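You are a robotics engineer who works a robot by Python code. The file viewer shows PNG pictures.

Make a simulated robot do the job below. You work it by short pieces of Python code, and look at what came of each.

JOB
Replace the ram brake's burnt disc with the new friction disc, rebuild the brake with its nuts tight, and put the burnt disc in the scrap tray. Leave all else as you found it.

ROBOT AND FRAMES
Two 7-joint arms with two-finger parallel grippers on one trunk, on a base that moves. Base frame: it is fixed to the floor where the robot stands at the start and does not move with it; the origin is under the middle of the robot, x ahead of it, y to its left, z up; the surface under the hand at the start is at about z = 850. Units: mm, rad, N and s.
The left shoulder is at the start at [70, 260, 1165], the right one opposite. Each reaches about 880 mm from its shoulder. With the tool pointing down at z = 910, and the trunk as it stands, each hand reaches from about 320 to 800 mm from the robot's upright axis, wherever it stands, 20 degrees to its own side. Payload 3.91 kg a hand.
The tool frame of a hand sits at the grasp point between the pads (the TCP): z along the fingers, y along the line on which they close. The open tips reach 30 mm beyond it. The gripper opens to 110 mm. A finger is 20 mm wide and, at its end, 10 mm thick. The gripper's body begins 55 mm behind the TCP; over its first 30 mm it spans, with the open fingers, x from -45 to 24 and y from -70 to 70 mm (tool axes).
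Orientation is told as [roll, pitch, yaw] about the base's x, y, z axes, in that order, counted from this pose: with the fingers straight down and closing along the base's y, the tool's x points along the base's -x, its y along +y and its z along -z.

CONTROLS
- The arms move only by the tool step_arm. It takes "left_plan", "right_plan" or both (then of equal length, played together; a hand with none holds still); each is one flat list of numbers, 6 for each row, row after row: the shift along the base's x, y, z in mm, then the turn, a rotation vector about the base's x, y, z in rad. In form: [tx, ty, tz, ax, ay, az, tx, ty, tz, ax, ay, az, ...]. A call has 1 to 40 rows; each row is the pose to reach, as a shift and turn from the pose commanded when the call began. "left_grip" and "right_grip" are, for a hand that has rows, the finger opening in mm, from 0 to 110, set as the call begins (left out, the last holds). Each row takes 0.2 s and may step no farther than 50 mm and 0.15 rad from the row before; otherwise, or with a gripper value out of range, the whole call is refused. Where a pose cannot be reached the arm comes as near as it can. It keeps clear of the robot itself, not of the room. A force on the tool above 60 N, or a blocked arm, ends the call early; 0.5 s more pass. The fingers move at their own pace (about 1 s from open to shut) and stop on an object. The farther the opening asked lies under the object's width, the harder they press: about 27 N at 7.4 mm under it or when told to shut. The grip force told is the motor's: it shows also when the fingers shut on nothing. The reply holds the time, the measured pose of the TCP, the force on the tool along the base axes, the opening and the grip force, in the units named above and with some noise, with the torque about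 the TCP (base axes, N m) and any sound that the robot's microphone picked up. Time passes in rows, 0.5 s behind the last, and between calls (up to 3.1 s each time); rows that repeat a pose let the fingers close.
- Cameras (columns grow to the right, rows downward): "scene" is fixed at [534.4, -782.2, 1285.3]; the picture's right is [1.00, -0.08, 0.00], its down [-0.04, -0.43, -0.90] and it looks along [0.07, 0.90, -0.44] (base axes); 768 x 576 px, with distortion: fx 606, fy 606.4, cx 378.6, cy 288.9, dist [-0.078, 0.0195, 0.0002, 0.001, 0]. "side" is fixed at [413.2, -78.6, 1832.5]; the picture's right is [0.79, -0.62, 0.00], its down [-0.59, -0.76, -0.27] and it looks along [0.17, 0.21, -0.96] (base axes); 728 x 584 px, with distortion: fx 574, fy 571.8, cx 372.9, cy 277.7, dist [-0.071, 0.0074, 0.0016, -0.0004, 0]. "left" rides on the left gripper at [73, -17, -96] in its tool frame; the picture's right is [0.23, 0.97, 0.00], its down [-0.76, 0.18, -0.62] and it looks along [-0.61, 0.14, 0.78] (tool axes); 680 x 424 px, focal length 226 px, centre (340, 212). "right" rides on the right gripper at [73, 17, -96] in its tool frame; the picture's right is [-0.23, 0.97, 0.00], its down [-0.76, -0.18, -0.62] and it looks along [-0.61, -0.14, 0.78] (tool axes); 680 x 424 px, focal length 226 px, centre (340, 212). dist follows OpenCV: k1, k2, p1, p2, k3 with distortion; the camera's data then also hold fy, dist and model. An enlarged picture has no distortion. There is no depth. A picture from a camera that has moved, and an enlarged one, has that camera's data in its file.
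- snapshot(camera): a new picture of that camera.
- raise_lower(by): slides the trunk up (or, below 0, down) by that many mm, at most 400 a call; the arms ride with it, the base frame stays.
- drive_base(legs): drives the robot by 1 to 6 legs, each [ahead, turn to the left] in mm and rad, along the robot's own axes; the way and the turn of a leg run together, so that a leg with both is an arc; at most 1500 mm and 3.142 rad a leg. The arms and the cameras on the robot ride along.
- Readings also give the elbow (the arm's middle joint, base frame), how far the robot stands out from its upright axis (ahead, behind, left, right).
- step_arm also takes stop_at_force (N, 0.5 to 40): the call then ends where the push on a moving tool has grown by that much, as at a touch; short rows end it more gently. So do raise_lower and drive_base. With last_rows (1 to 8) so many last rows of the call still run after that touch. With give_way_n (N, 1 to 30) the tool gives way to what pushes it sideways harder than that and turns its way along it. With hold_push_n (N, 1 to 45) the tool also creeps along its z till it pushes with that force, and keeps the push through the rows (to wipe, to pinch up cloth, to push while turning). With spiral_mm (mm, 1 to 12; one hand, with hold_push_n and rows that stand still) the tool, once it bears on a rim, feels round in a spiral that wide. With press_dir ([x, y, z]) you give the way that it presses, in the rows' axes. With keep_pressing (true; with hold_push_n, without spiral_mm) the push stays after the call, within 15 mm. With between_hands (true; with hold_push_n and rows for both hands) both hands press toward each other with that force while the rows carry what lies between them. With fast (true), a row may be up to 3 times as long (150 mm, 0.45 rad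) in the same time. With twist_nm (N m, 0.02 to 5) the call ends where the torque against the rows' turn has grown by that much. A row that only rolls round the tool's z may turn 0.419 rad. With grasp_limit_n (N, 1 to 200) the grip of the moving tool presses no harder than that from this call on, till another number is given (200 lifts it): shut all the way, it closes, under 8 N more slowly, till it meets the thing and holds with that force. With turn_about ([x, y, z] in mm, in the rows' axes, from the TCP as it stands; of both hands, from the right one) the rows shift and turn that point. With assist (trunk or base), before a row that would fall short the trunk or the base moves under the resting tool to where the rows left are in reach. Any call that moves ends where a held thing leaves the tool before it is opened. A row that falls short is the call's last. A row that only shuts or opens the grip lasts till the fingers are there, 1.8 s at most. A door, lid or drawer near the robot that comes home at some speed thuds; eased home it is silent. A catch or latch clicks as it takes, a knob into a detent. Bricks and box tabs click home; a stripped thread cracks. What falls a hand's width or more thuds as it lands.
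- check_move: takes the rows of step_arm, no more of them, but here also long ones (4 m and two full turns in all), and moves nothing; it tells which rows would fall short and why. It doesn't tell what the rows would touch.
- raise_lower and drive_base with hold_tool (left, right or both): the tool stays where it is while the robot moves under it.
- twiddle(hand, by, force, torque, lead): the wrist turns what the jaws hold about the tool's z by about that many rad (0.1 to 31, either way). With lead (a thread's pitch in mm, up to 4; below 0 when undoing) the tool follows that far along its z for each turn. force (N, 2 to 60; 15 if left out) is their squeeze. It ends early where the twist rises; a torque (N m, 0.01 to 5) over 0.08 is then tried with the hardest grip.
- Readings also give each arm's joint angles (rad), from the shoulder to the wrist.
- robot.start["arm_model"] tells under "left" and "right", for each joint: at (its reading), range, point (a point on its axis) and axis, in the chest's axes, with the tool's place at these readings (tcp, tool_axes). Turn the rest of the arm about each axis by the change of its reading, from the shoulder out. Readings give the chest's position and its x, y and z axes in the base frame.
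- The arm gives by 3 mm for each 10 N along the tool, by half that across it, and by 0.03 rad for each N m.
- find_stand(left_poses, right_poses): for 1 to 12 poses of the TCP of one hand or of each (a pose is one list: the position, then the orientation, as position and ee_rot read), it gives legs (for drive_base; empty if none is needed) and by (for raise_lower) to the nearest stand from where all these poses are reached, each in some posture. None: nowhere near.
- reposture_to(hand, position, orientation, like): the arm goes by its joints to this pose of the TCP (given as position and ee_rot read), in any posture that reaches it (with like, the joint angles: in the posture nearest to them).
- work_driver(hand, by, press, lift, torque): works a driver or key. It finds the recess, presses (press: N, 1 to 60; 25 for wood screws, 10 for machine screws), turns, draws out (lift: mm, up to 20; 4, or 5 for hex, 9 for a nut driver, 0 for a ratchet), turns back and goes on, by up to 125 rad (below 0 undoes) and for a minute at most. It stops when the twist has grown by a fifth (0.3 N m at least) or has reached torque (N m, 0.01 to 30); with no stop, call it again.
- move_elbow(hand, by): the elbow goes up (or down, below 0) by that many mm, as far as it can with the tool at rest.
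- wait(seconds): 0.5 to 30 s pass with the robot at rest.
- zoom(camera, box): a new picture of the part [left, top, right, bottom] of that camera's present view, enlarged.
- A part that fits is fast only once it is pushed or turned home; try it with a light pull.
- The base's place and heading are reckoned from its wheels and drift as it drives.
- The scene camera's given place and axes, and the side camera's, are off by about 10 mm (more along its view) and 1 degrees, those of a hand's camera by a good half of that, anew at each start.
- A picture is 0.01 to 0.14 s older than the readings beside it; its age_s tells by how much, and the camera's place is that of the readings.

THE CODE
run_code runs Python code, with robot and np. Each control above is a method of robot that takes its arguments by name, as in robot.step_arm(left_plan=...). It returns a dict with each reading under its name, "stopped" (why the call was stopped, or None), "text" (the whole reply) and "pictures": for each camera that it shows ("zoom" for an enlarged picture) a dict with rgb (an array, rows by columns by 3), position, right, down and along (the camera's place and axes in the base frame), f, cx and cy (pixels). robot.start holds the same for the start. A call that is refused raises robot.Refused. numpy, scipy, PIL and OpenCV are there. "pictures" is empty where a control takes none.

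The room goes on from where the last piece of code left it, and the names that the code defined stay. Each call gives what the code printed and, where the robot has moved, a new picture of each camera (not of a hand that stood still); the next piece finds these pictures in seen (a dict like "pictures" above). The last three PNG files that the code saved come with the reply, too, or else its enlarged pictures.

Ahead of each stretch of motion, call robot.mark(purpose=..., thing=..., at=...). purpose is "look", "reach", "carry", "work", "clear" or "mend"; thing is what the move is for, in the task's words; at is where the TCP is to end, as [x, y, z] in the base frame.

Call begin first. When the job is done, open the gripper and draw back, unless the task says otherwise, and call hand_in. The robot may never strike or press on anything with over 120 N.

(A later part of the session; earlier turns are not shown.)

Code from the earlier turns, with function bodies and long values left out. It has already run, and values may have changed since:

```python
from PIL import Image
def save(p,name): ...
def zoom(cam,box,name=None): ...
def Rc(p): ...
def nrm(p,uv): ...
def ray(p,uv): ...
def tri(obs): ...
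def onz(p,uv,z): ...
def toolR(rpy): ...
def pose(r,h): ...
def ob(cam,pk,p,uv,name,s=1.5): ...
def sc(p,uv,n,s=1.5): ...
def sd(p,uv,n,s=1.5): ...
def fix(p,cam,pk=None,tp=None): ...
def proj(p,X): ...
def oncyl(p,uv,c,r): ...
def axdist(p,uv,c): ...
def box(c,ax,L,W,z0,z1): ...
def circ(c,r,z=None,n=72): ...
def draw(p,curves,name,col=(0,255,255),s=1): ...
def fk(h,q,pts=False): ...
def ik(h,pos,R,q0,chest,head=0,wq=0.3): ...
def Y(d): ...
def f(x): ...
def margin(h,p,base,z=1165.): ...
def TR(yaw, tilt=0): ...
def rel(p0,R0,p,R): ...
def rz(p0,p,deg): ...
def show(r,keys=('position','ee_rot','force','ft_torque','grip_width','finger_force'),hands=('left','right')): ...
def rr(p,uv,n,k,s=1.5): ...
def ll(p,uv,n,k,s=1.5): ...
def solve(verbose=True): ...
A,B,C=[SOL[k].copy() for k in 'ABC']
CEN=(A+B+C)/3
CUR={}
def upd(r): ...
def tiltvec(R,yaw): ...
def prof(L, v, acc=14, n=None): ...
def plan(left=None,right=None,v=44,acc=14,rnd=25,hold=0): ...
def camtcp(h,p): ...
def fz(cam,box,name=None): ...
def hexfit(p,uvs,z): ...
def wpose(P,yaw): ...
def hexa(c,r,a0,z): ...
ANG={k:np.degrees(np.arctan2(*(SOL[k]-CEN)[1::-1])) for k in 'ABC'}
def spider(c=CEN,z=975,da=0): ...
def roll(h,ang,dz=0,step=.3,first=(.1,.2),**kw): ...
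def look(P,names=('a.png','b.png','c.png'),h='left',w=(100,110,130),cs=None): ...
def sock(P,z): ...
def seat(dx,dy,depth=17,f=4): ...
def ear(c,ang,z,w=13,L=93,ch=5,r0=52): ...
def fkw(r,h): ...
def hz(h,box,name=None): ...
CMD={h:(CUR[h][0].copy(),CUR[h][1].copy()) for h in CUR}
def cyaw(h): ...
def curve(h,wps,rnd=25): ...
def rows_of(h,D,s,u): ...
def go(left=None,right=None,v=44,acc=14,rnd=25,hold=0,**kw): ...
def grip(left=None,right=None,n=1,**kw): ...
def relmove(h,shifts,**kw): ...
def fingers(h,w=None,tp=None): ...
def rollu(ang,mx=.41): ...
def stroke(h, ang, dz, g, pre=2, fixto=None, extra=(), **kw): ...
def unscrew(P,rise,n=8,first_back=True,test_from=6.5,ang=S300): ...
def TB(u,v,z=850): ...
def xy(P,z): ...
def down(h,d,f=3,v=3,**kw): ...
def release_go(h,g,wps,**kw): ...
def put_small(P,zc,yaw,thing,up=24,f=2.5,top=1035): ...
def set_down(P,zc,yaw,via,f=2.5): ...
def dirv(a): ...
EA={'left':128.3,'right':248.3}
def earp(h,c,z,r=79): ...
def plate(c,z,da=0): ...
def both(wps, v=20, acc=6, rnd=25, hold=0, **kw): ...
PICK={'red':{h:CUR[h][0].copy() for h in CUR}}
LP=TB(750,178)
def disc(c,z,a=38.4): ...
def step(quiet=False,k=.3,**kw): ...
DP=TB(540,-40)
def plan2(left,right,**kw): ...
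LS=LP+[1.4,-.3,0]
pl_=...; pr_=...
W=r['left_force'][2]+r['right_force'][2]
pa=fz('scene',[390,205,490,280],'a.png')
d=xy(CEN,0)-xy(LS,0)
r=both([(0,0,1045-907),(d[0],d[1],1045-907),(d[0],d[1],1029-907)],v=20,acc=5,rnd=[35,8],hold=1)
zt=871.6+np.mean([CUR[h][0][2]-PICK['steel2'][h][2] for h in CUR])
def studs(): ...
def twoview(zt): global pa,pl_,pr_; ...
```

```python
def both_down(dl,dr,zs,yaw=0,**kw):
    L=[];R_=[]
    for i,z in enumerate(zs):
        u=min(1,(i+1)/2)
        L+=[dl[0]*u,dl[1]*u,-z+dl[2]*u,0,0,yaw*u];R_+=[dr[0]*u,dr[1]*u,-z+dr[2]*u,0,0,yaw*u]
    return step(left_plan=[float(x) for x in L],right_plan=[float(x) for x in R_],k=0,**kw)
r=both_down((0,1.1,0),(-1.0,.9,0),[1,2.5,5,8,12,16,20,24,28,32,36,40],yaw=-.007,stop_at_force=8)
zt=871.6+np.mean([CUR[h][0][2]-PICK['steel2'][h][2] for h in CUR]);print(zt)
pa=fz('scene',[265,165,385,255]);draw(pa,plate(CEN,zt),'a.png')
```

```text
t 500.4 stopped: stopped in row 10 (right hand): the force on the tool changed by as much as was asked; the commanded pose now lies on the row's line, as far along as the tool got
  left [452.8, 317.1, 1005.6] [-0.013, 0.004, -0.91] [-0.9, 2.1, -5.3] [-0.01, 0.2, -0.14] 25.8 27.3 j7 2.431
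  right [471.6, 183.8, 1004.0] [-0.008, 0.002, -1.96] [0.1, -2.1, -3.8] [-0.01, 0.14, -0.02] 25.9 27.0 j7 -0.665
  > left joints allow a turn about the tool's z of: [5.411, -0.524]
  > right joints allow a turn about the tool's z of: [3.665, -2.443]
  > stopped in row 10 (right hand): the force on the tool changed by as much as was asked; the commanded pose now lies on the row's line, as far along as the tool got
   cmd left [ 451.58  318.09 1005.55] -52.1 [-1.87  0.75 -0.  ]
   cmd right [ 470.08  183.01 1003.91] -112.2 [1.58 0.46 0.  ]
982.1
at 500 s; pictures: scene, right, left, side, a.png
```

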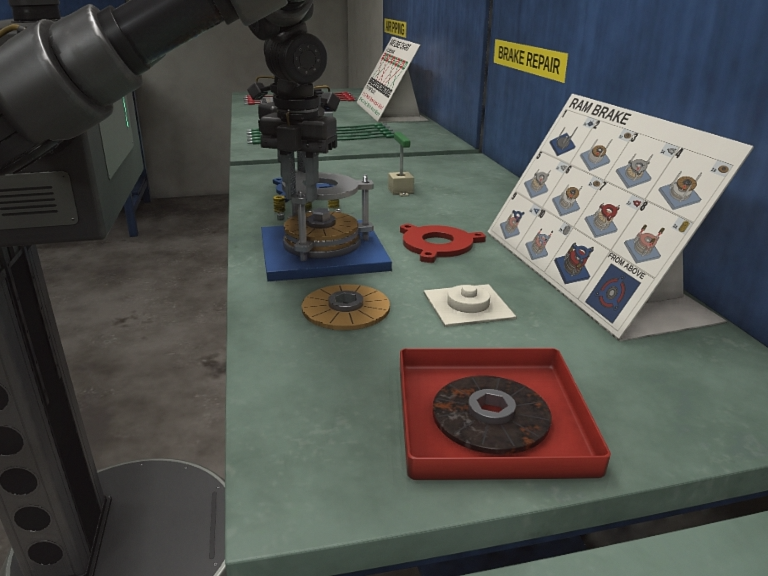

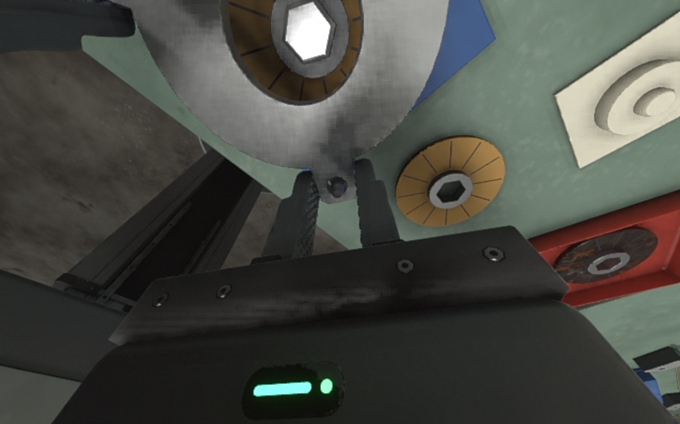

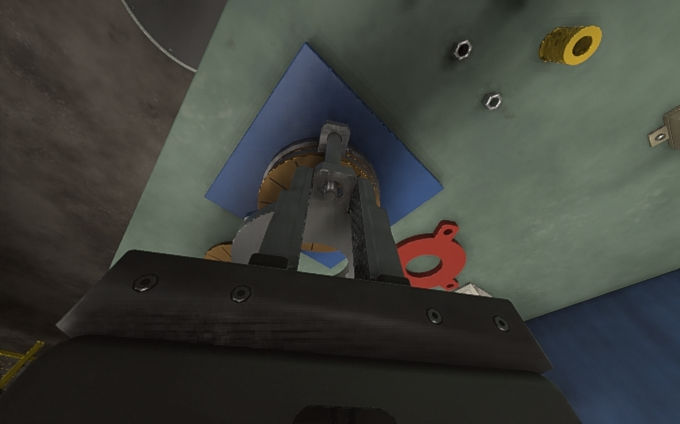

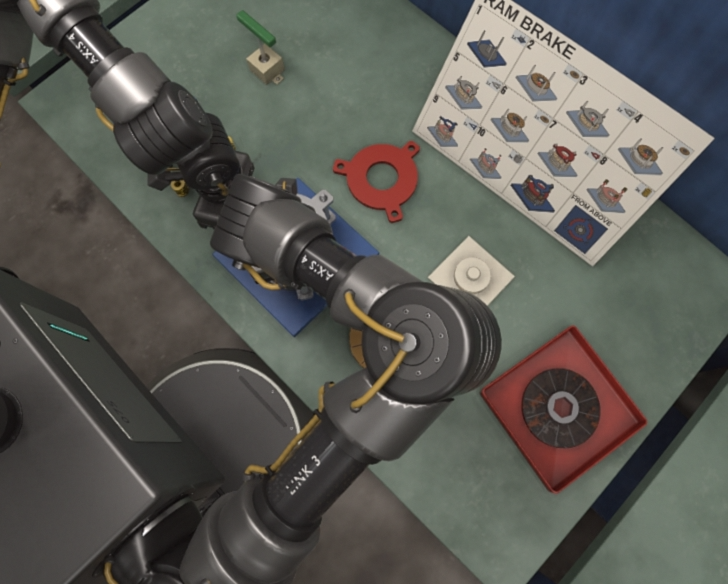

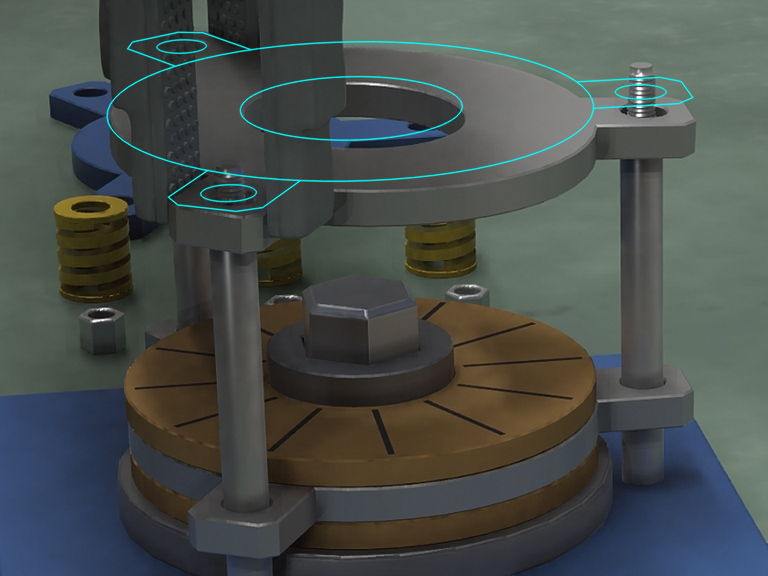

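```python
r=both_down((-.5,-.3,-1),(0,-.6,1),[1,2,4,6,9,13,17,21,25,29,33,37,41,45,49,53,57,60,62,64,66,68],stop_at_force=10)
zt=871.6+np.mean([CUR[h][0][2]-PICK['steel2'][h][2] for h in CUR]);print(zt)
pa=fz('scene',[265,175,385,265]);draw(pa,plate(CEN,915.3),'a.png')
```

```text
t 505.1 stopped: None
  left [450.4, 317.2, 937.9] [0.004, -0.003, -0.904] [-2.5, -0.6, 1.7] [0.03, -0.11, 0.11] 25.9 27.1 j7 2.449
  right [470.6, 182.1, 940.3] [0.008, 0.008, -1.953] [5.2, 0.7, -2.3] [0.04, -0.22, 0.13] 25.8 27.5 j7 -0.651
  > left joints allow a turn about the tool's z of: [5.411, -0.524]
  > right joints allow a turn about the tool's z of: [3.665, -2.443]
   cmd left [451.08 317.79 936.55] -52.1 [-1.87  0.75 -0.  ]
   cmd right [470.08 182.41 936.91] -112.2 [1.58 0.46 0.  ]
916.4
at 505 s; pictures: scene, right, left, side, a.png
```

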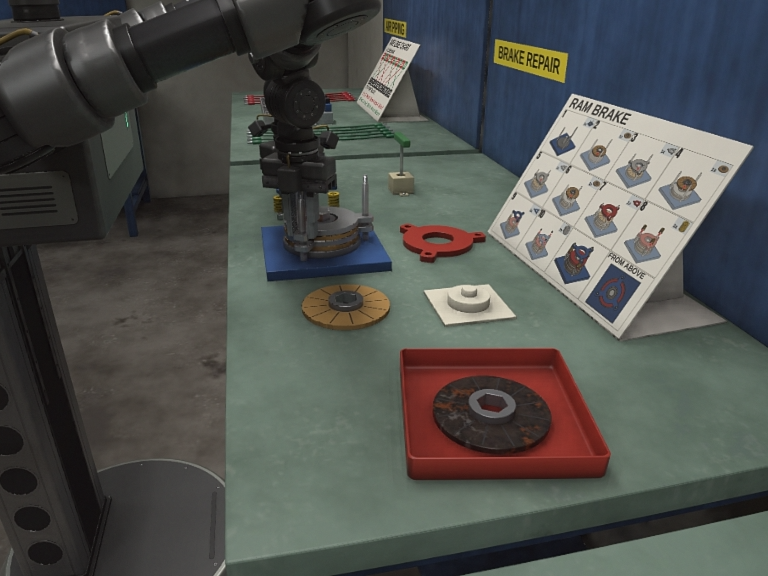

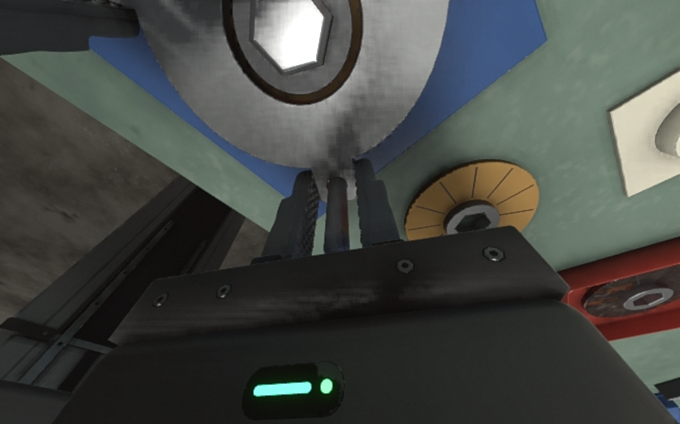

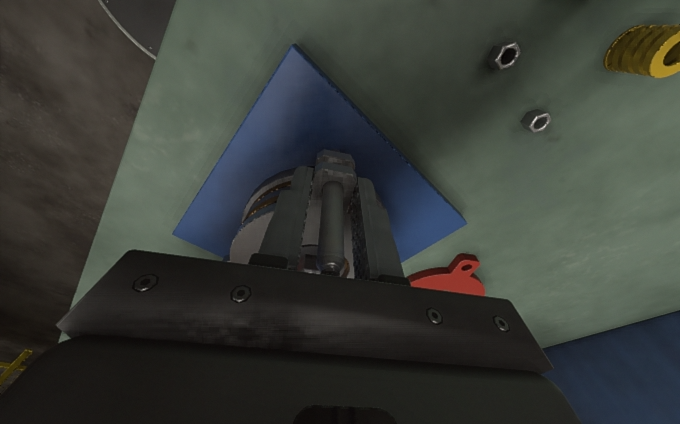

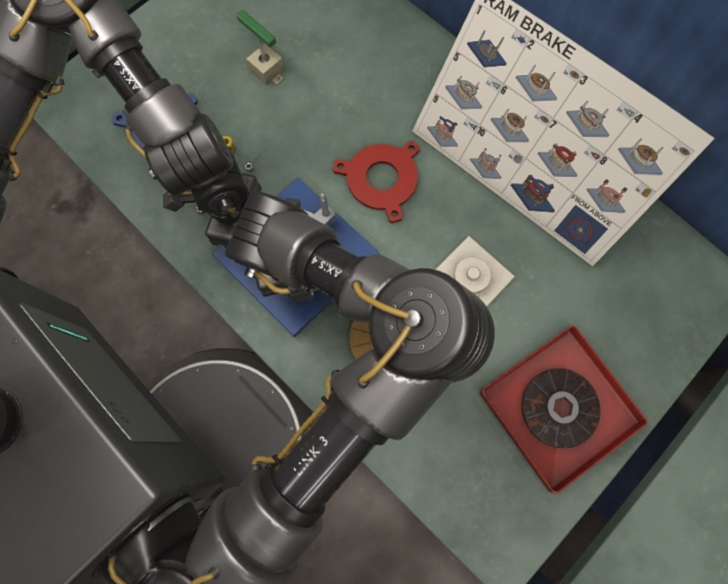

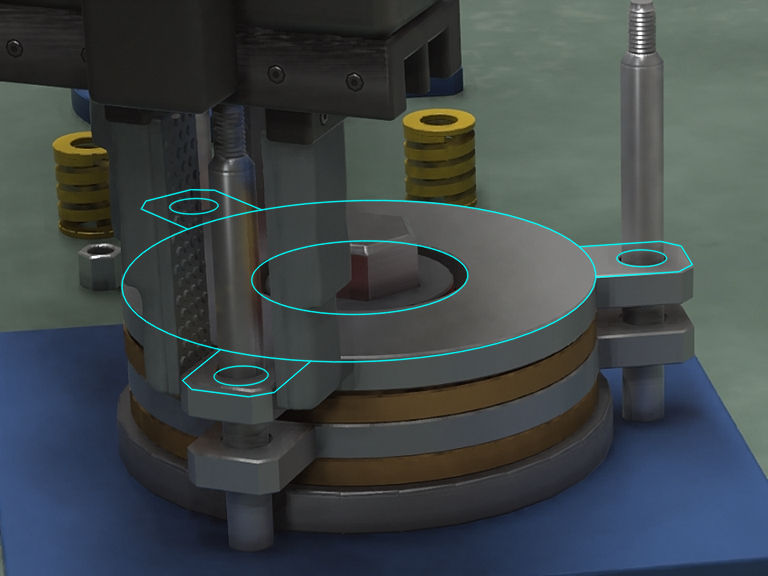

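```python
robot.mark(purpose='clear',thing='steel plate',at=list(earp('left',CEN,1030)))
pl=plan(left=[(earp('left',CEN,1010),-51.7)],right=[(earp('right',CEN,1010),-111.7)])
for h in ('left','right'): pl[h+'_plan']=[0.]*18+pl[h+'_plan']
r=step(**pl,left_grip=42,right_grip=42,quiet=True,k=.5)
robot.mark(purpose='reach',thing='top friction disc',at=list(xy(DP,888)))
WAITL=np.array([560,470,1030.]);D1=np.array([539.6,39.3,857.7])
pl=plan(left=[(earp('left',CEN,1045),-51.7),(WAITL,-51.7)],right=[(earp('right',CEN,1045),-111.7),(xy(D1,1000),-111.7),(xy(D1,903),-111.7)],rnd=[15,40],hold=1)
c=robot.check_move(**pl)['text'];print(c);assert c.startswith('every')
r=step(**pl,right_grip=66,k=.4)
pa,pb,pc=look(xy(D1,865),h='right',cs=disc(D1,857.7),w=(130,130,300),names=(None,None,'c.png'))
pb=fz('side',[220,180,360,300]);draw(pb,plate(CEN,915.3),'b.png')
```

```text
every row is in reach
t 511.4 stopped: None
  left [561.6, 471.2, 1031.2] [-0.001, -0.001, -0.906] [0.0, 1.0, -0.5] [0.04, 0.03, 0.02] 41.9 0.0 j7 1.754
  right [540.0, 38.6, 902.6] [0.001, -0.001, -1.946] [-0.5, 1.2, -0.2] [0.02, -0.02, 0.03] 65.9 0.1 j7 -1.038
  > left joints allow a turn about the tool's z of: [4.887, -1.222]
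  > right joints allow a turn about the tool's z of: [4.014, -1.92]
   cmd left [ 560.64  470.48 1030.48] -51.8 [-0.56  0.07 -0.  ]
   cmd right [539.6  39.3 903. ] -111.7 [-0.  0. -0.]
at 511 s; pictures: scene, right, left, side, c.png, b.png
```

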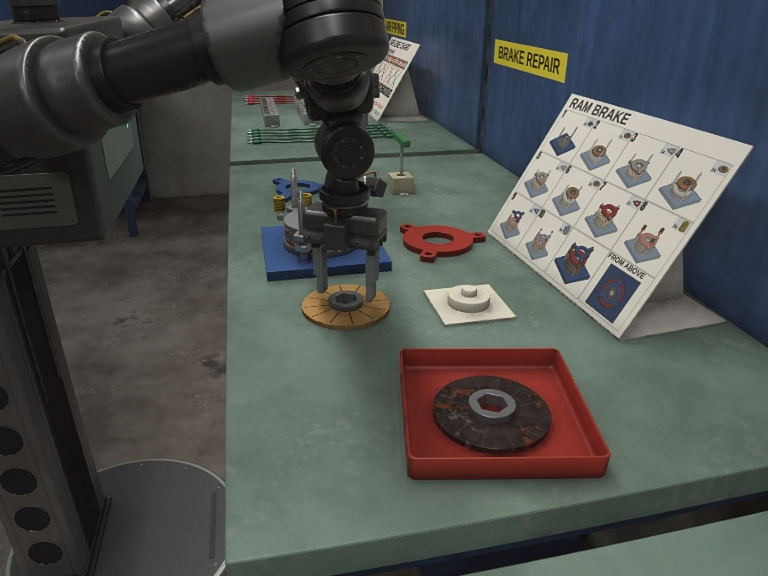

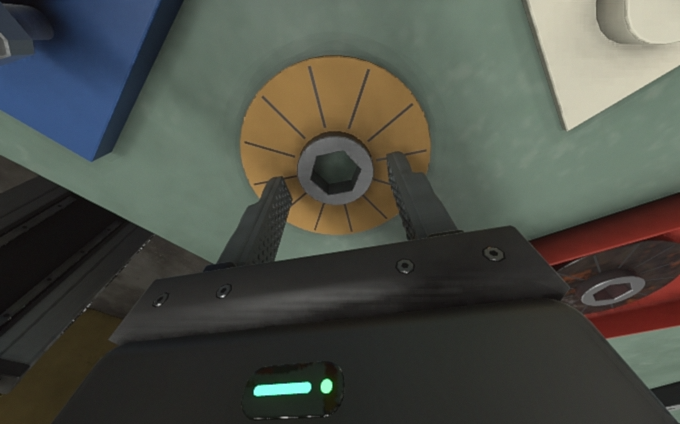

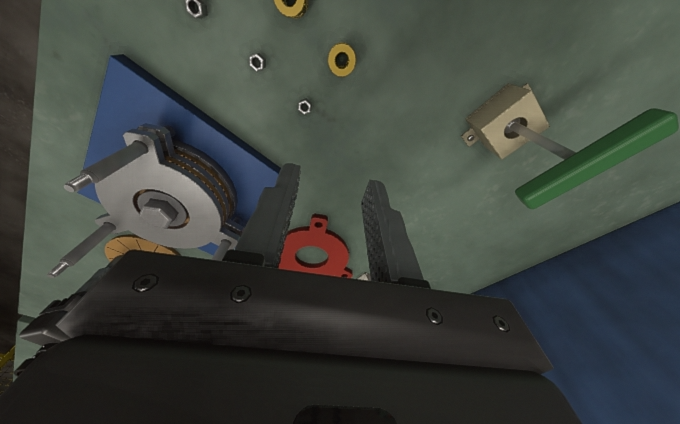

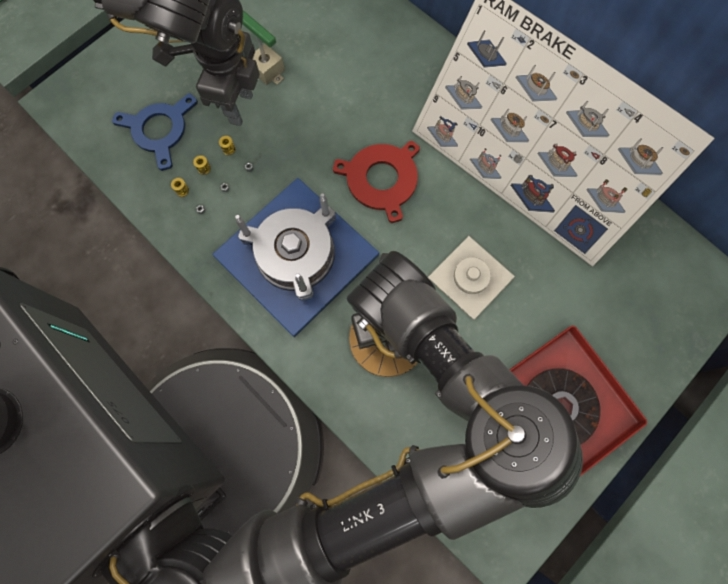

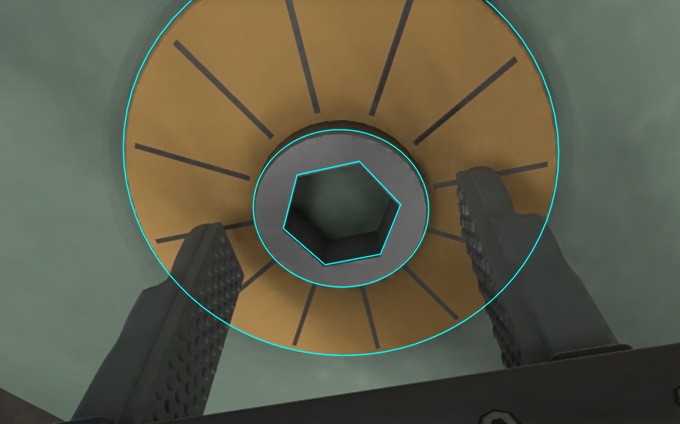

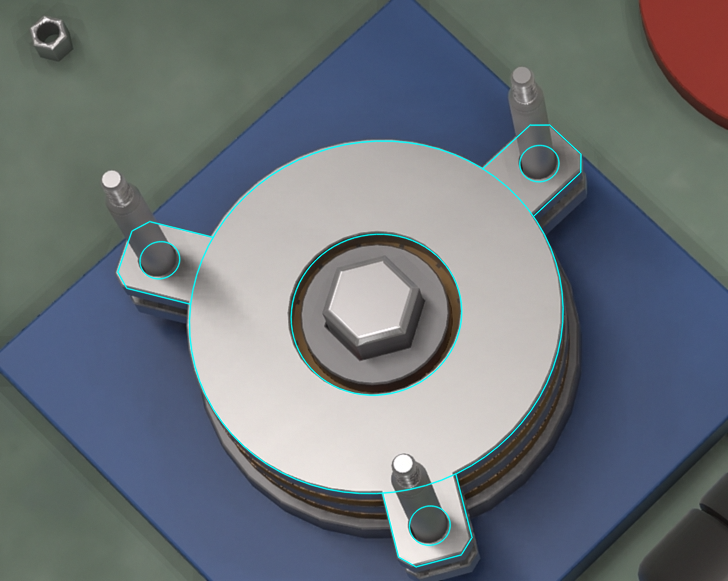

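```python
r=go(right=[(xy(D1,896),-111.7),(xy(D1,885),-111.7)],v=3,acc=2,rnd=2,stop_at_force=3)
assert 885<r['right_position'][2]<891
r=grip(right=0);assert 50<r['right_grip_width']<54
PICK['disc1b']=CUR['right'][0].copy()
robot.mark(purpose='carry',thing='top friction disc',at=list(xy(CEN,954)))
w=[(xy(D1,1048),-111.7),(xy(CEN,1048),-111.7),(xy(CEN,972),-111.7)]
pl=plan(right=w,v=32,acc=6,rnd=[45,14],hold=1);c=robot.check_move(**pl)['text'];print(c);assert c.startswith('every')
r=step(**pl,k=.4)
zt=CUR['right'][0][2]-31
pa,pb,pc=look(xy(CEN,935),h='right',cs=disc(CEN,zt)+[hexa(CEN,16.5,38.4,927)],w=(130,130,200),names=('a.png',None,'c.png'))
```

```text
t 513.6 stopped: stopped in row 8 (right hand): the force on the tool changed by as much as was asked; the commanded pose now lies on the row's line, as far along as the tool got
  right [538.6, 38.4, 887.9] [0.001, 0.001, -1.946] [0.7, -1.3, 0.5] [-0.01, 0.08, -0.02] 65.8 0.1 j7 -1.04
  > right joints allow a turn about the tool's z of: [4.014, -1.92]
  > stopped in row 8 (right hand): the force on the tool changed by as much as was asked; the commanded pose now lies on the row's line, as far along as the tool got
   cmd right [539.6   39.3  887.85] -111.7 [ 0.  0. -0.]
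t 514.6 stopped: None
  right [538.5, 38.5, 888.0] [0.001, 0.001, -1.946] [1.3, 0.1, 1.0] [-0.03, -0.11, -0.03] 51.7 26.6 j7 -1.038
  > right joints allow a turn about the tool's z of: [4.014, -1.92]
   cmd right [539.6   39.3  887.85] -111.7 [ 0.  0. -0.]
every row is in reach
t 518.9 stopped: None
  right [499.7, 253.9, 971.0] [0.001, -0.001, -1.946] [0.1, 0.5, -4.5] [-0.02, 0.04, -0.02] 51.7 26.6 j7 -0.798
  > right joints allow a turn about the tool's z of: [3.84, -2.443]
   cmd right [500.18 254.8  972.  ] -111.6 [-0.52 -0.23  0.  ]
at 519 s; pictures: scene, right, side, a.png, c.png
```

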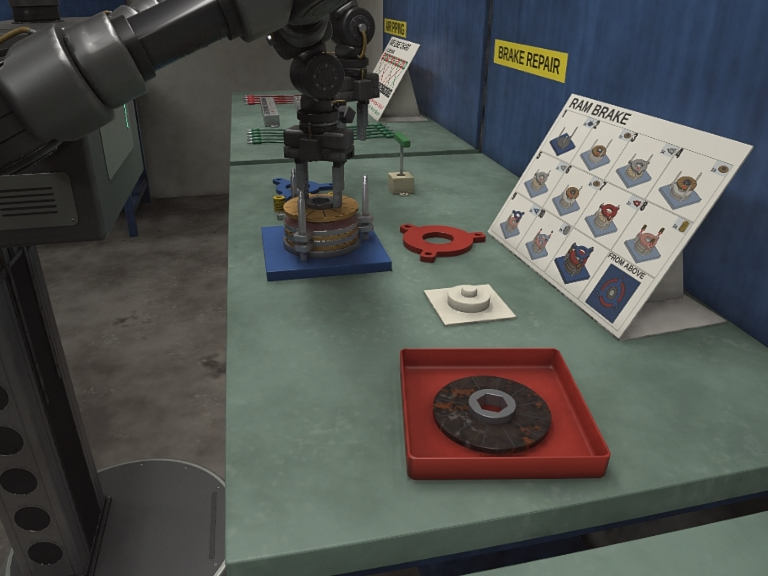

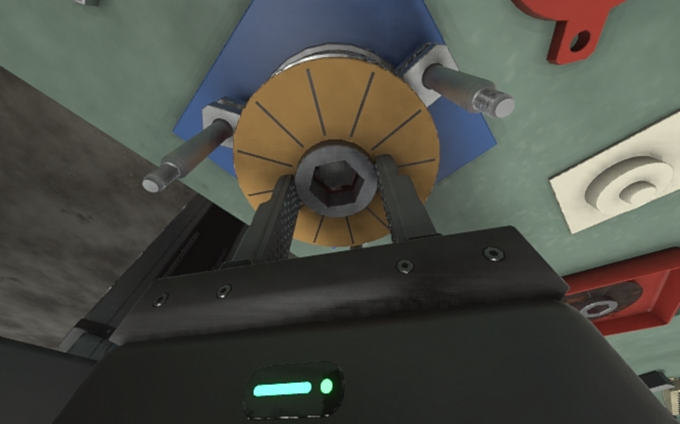

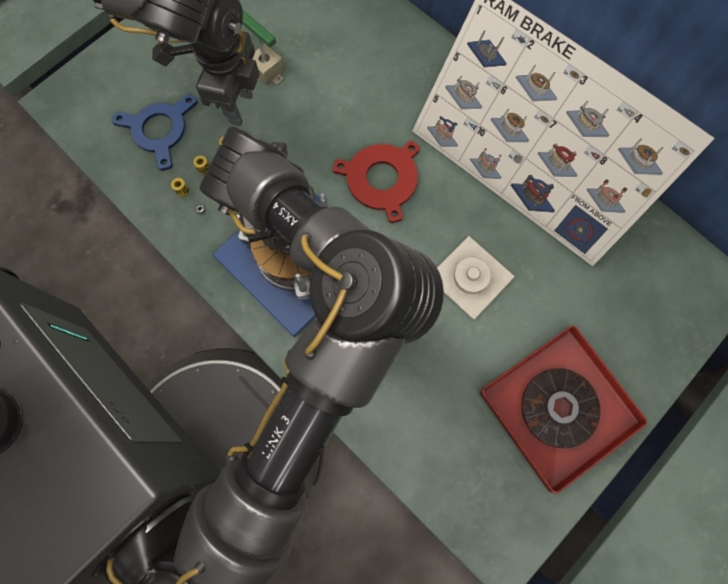

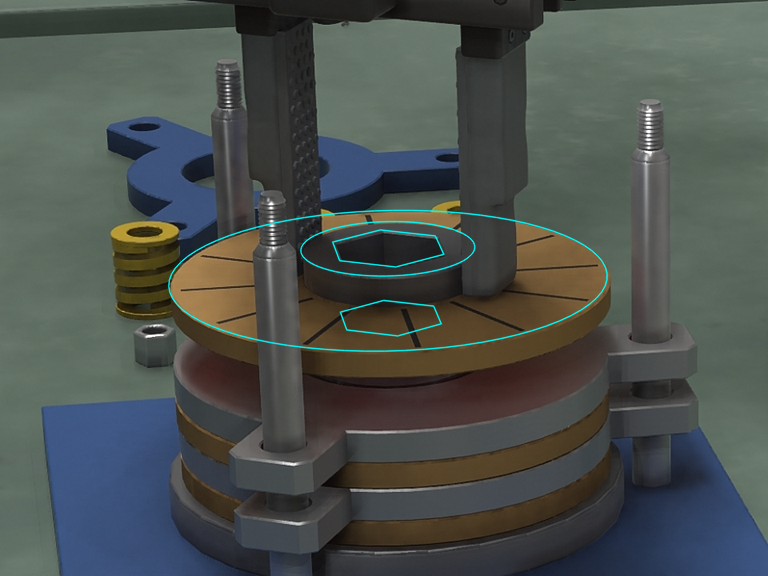

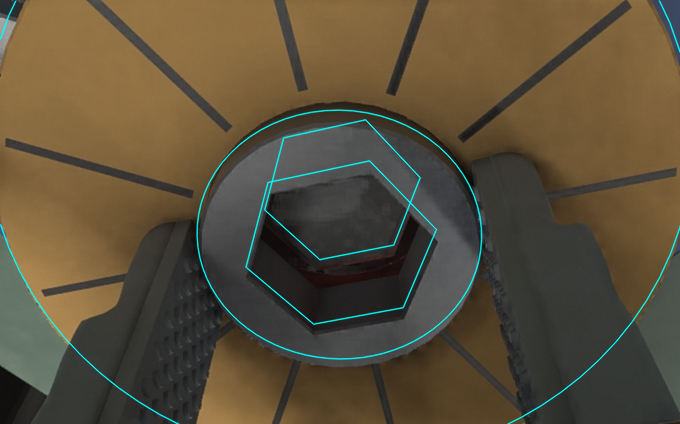

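```python
r=relmove('right',[(0,.8,-z) for z in (1,2.5,4.5,6.5,9,12,15,17,19,21)],stop_at_force=5)
pa,pb,pc=look(xy(CEN,925),h='right',cs=disc(CEN,923.3),w=(130,130,200),names=('a.png',None,'c.png'))
pb=fz('side',[320,125,445,225]);draw(pb,plate(LP,861.6),'b.png')
```

```text
t 521.6 stopped: stopped in row 10 (right hand): the force on the tool changed by as much as was asked; the commanded pose now lies on the row's line, as far along as the tool got
  right [499.9, 254.8, 953.4] [0.002, 0.001, -1.946] [2.0, -0.2, -5.6] [0.0, -0.04, 0.01] 51.7 26.9 j7 -0.794
  > right joints allow a turn about the tool's z of: [3.84, -2.443]
  > stopped in row 10 (right hand): the force on the tool changed by as much as was asked; the commanded pose now lies on the row's line, as far along as the tool got
   cmd right [500.18 255.6  953.42] -111.6 [-0.52 -0.23  0.  ]
at 522 s; pictures: scene, right, side, a.png, c.png, b.png
```

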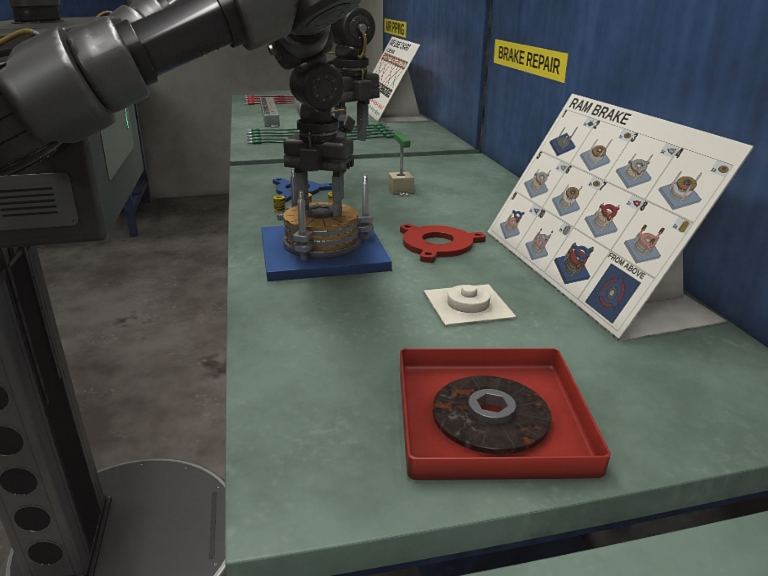

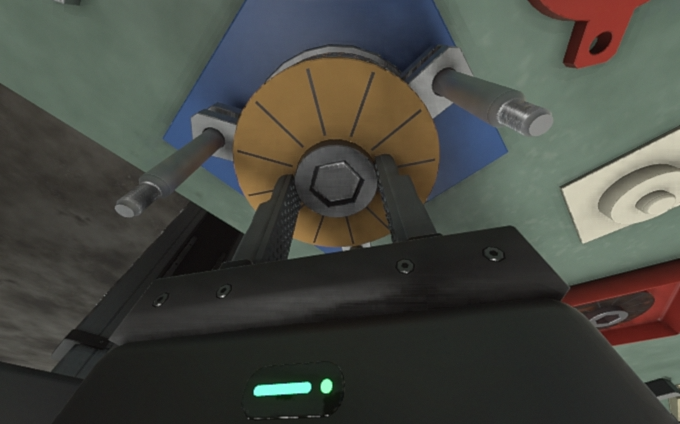

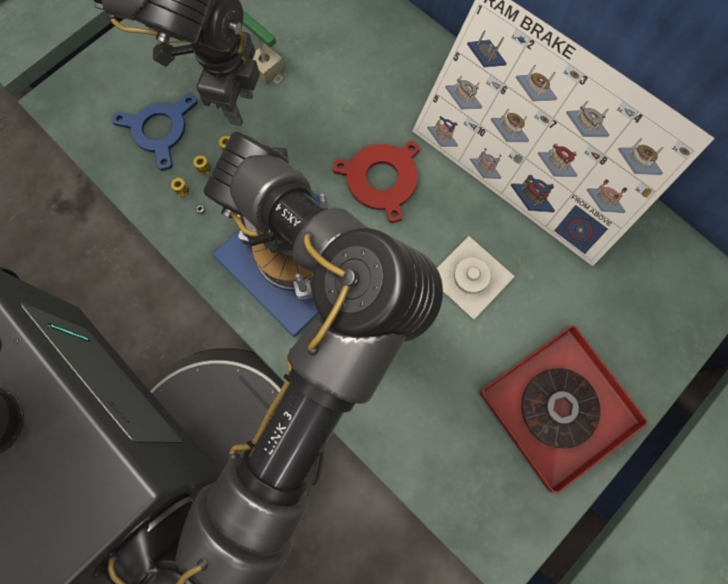

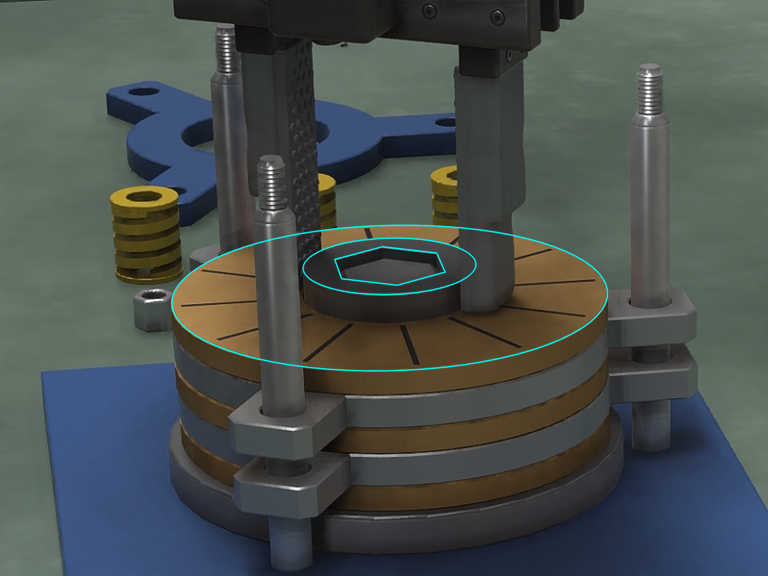

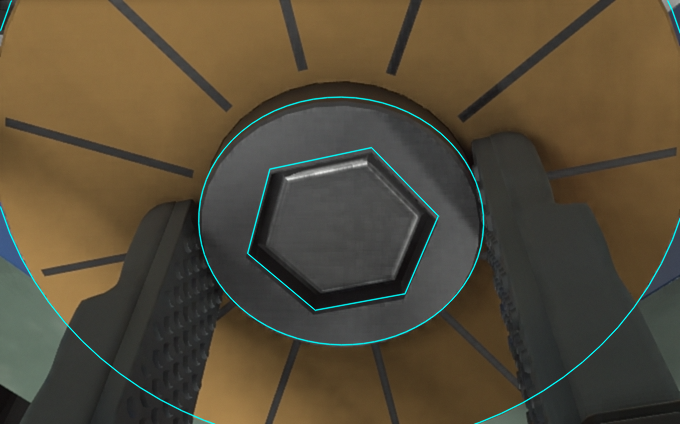

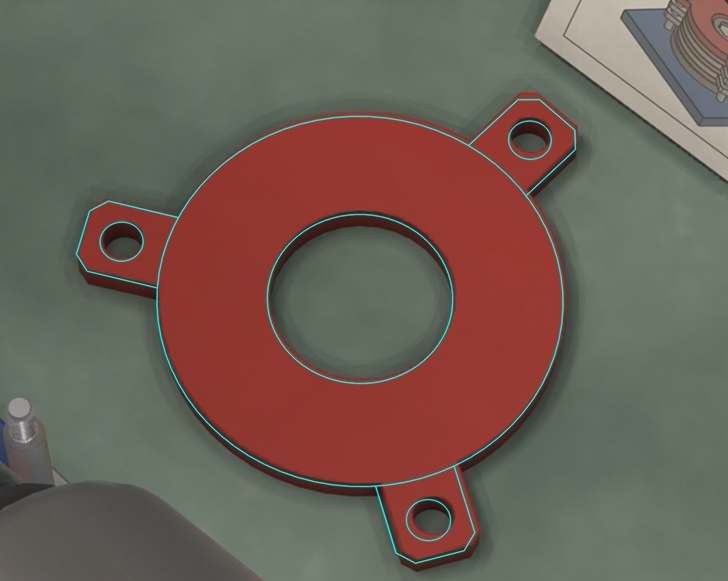

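```python
H={'B':onz(pb,(530,135.5),861.6),'A':onz(pb,(431,517),861.6),'C':onz(pb,(122,241),861.6)}
LR=np.mean(list(H.values()),0);da=np.mean([(np.degrees(np.arctan2(*(H[k]-LR)[1::-1]))-ANG[k]) for k in H]);print(LR,LR-LP,da)
def earq(h,c,z,da,r=79): return xy(c,z)+r*dirv(EA[h]+da)
robot.mark(purpose='clear',thing='top friction disc',at=list(xy(CEN,985)))
t=CMD['right'][0].copy()
r=release_go('right',64,[(xy(t,985),-111.7)],quiet=True)
robot.mark(purpose='reach',thing='red pressure plate',at=list(earq('right',LR,881,da)))
pl=plan(left=[(earq('left',LR,1010,da)+[-25,50,0],-51.7+da),(earq('left',LR,960,da),-51.7+da),(earq('left',LR,897,da),-51.7+da)],right=[(xy(t,1040),-111.7),(earq('right',LR,1040,da),-111.7+da),(earq('right',LR,897,da),-111.7+da)],rnd=[14,30],hold=1)
c=robot.check_move(**pl)['text'];print(c);assert c.startswith('every')
r=step(**pl,right_grip=42,k=.4)
r=go(left=[(earq('left',LR,881,da),-51.7+da)],right=[(earq('right',LR,880.8,da),-111.7+da)],v=3.5,acc=2,stop_at_force=4)
pl_=hz('left',[220,90,450,233]);pr_=hz('right',[230,90,460,233])
draw(pl_,plate(LR,861.6,da)+fingers('left'),'b.png');draw(pr_,plate(LR,861.6,da)+fingers('right'),'c.png')
```

```text
[716.84 286.02 861.6 ] [ 0.89  0.37 11.6 ] 0.4669063057494854
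every row is in reach
t 526.4 stopped: None
  left [665.5, 345.9, 900.1] [-0.002, 0.001, -0.894] [-0.8, 0.0, 0.4] [-0.01, 0.0, 0.01] 41.9 0.1 j7 1.733
  right [689.0, 213.2, 896.6] [0.001, 0.001, -1.946] [0.4, 0.7, -0.4] [0.02, -0.02, 0.0] 41.5 0.1 j7 -1.421
  > left joints allow a turn about the tool's z of: [4.887, -1.396]
  > right joints allow a turn about the tool's z of: [4.712, -1.745]
   cmd left [666.63 346.93 898.24] -51.2 [-0.19  0.87  0.  ]
   cmd right [688.54 212.71 896.84] -111.3 [ 0.23 -0.52 -0.  ]
t 528.2 stopped: None
  left [667.5, 347.9, 881.5] [-0.002, 0.001, -0.894] [-0.6, 0.5, 1.0] [-0.01, 0.01, 0.03] 41.9 0.0 j7 1.695
  right [688.1, 213.7, 881.9] [0.001, 0.001, -1.937] [0.4, -0.1, 0.2] [-0.01, 0.01, -0.01] 41.5 0.1 j7 -1.422
  > left joints allow a turn about the tool's z of: [4.887, -1.396]
  > right joints allow a turn about the tool's z of: [4.712, -1.745]
   cmd left [667.41 347.7  881.15] -51.2 [-0.14  0.66  0.  ]
   cmd right [688.19 212.78 881.13] -111.2 [ 0.17 -0.39 -0.  ]
at 528 s; pictures: scene, right, left, side, b.png, c.png
```

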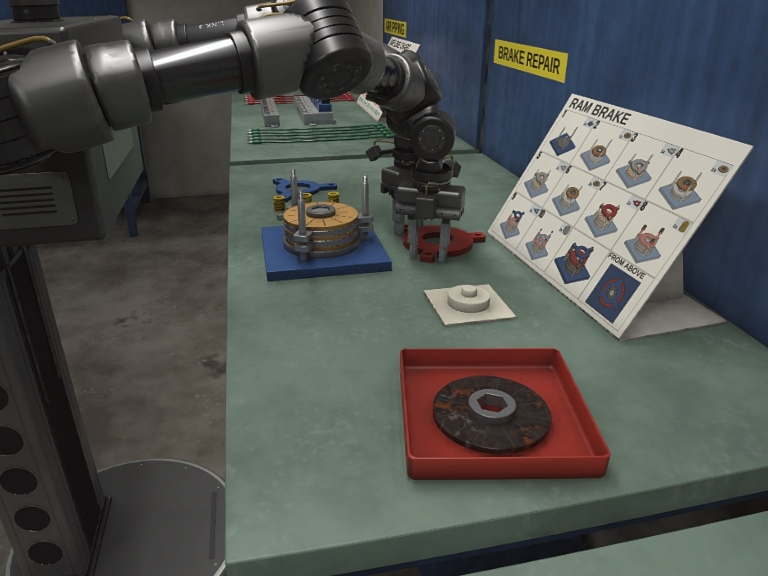

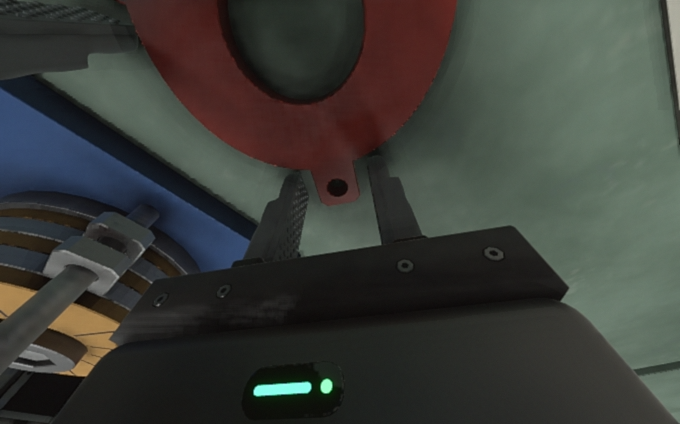

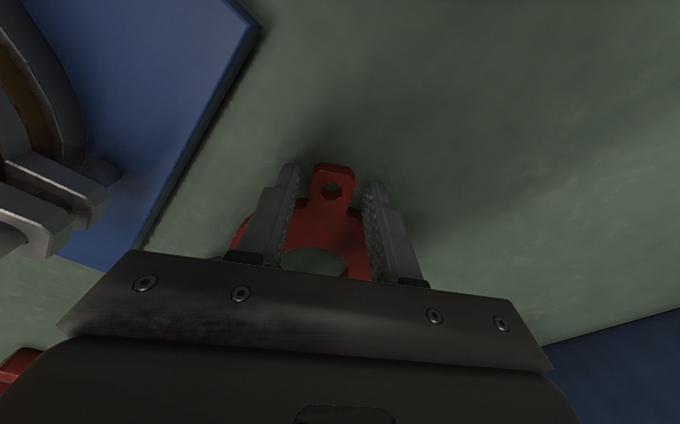

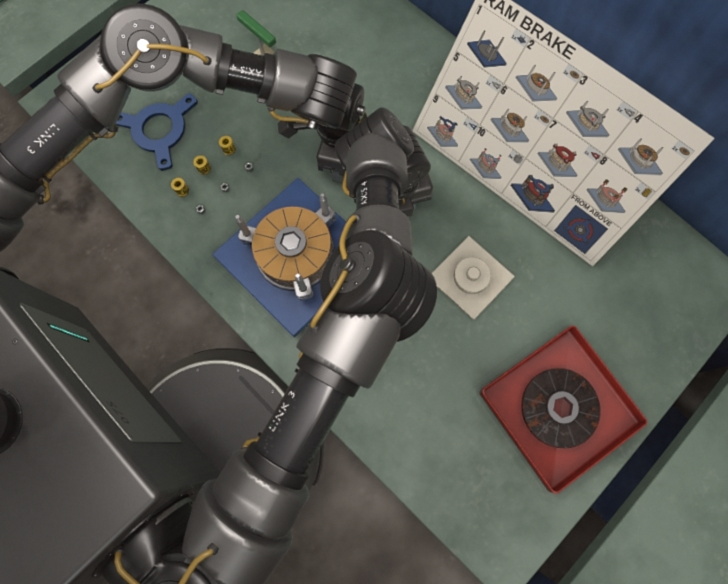

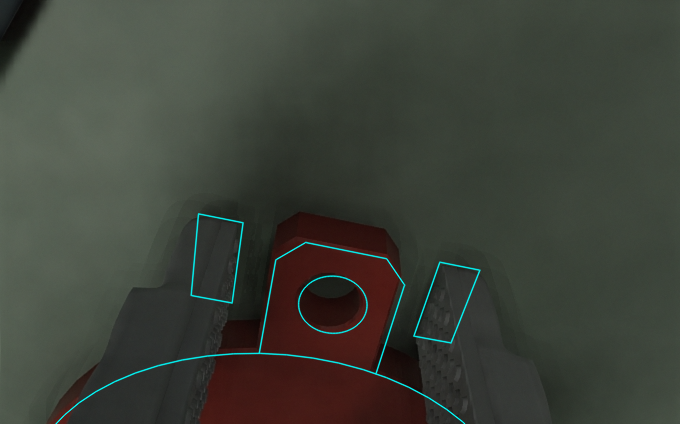

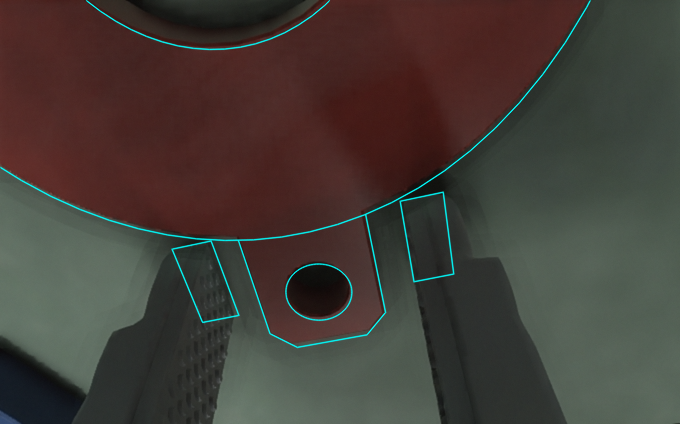

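```python
r=grip(left=0,right=0)
assert all(24<r[h+'_grip_width']<27.5 for h in CUR)
PICK['red2']={h:CUR[h][0].copy() for h in CUR}
robot.mark(purpose='carry',thing='red pressure plate',at=list(earp('left',CEN,955)))
d=xy(CEN,0)-xy(LR,0)
r=both([(0,0,1045-881),(d[0],d[1],1045-881),(d[0],d[1],1029-881)],v=20,acc=4,rnd=[35,8],hold=1)
zt=861.6+np.mean([CUR[h][0][2]-PICK['red2'][h][2] for h in CUR]);print(zt)
twoview(zt)
pb=fz('side',[280,160,360,224]);draw(pb,plate(CEN,zt-3),'d.png')
im=Image.open('a.png');im.paste(Image.open('d.png').resize((364,290)),(0,286));im.save('a.png');Image.open('b.png').save('b.png');Image.open('c.png').save('c.png')
```

```text
t 529.2 stopped: None
  left [668.5, 347.5, 880.1] [-0.004, 0.003, -0.898] [-2.4, -1.6, -0.2] [-0.15, 0.21, -0.06] 25.6 26.7 j7 1.691
  right [688.5, 213.8, 881.8] [0.002, 0.001, -1.941] [1.9, 2.0, 0.5] [0.12, 0.14, -0.1] 26.0 27.0 j7 -1.419
  > left joints allow a turn about the tool's z of: [4.887, -1.396]
  > right joints allow a turn about the tool's z of: [4.712, -1.745]
   cmd left [667.41 347.7  881.15] -51.2 [-0.14  0.66  0.  ]
   cmd right [688.19 212.78 881.13] -111.2 [ 0.17 -0.39 -0.  ]
t 535.0 stopped: None
  left [451.5, 317.2, 1029.4] [-0.012, -0.003, -0.888] [2.3, -1.5, -4.5] [-0.3, 0.19, 0.19] 25.6 27.1 j7 2.452
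  right [473.1, 181.6, 1029.7] [-0.01, 0.001, -1.936] [-1.4, 1.8, -6.8] [0.08, 0.23, 0.0] 26.0 27.0 j7 -0.698
  > left joints allow a turn about the tool's z of: [5.411, -0.524]
  > right joints allow a turn about the tool's z of: [3.665, -2.269]
   cmd left [ 451.08  317.08 1029.15] -51.2 [-0.14  0.66  0.  ]
   cmd right [ 471.85  182.15 1029.13] -111.2 [ 0.17 -0.39 -0.  ]
1010.2
at 535 s; pictures: scene, right, left, side, a.png, b.png, c.png
```

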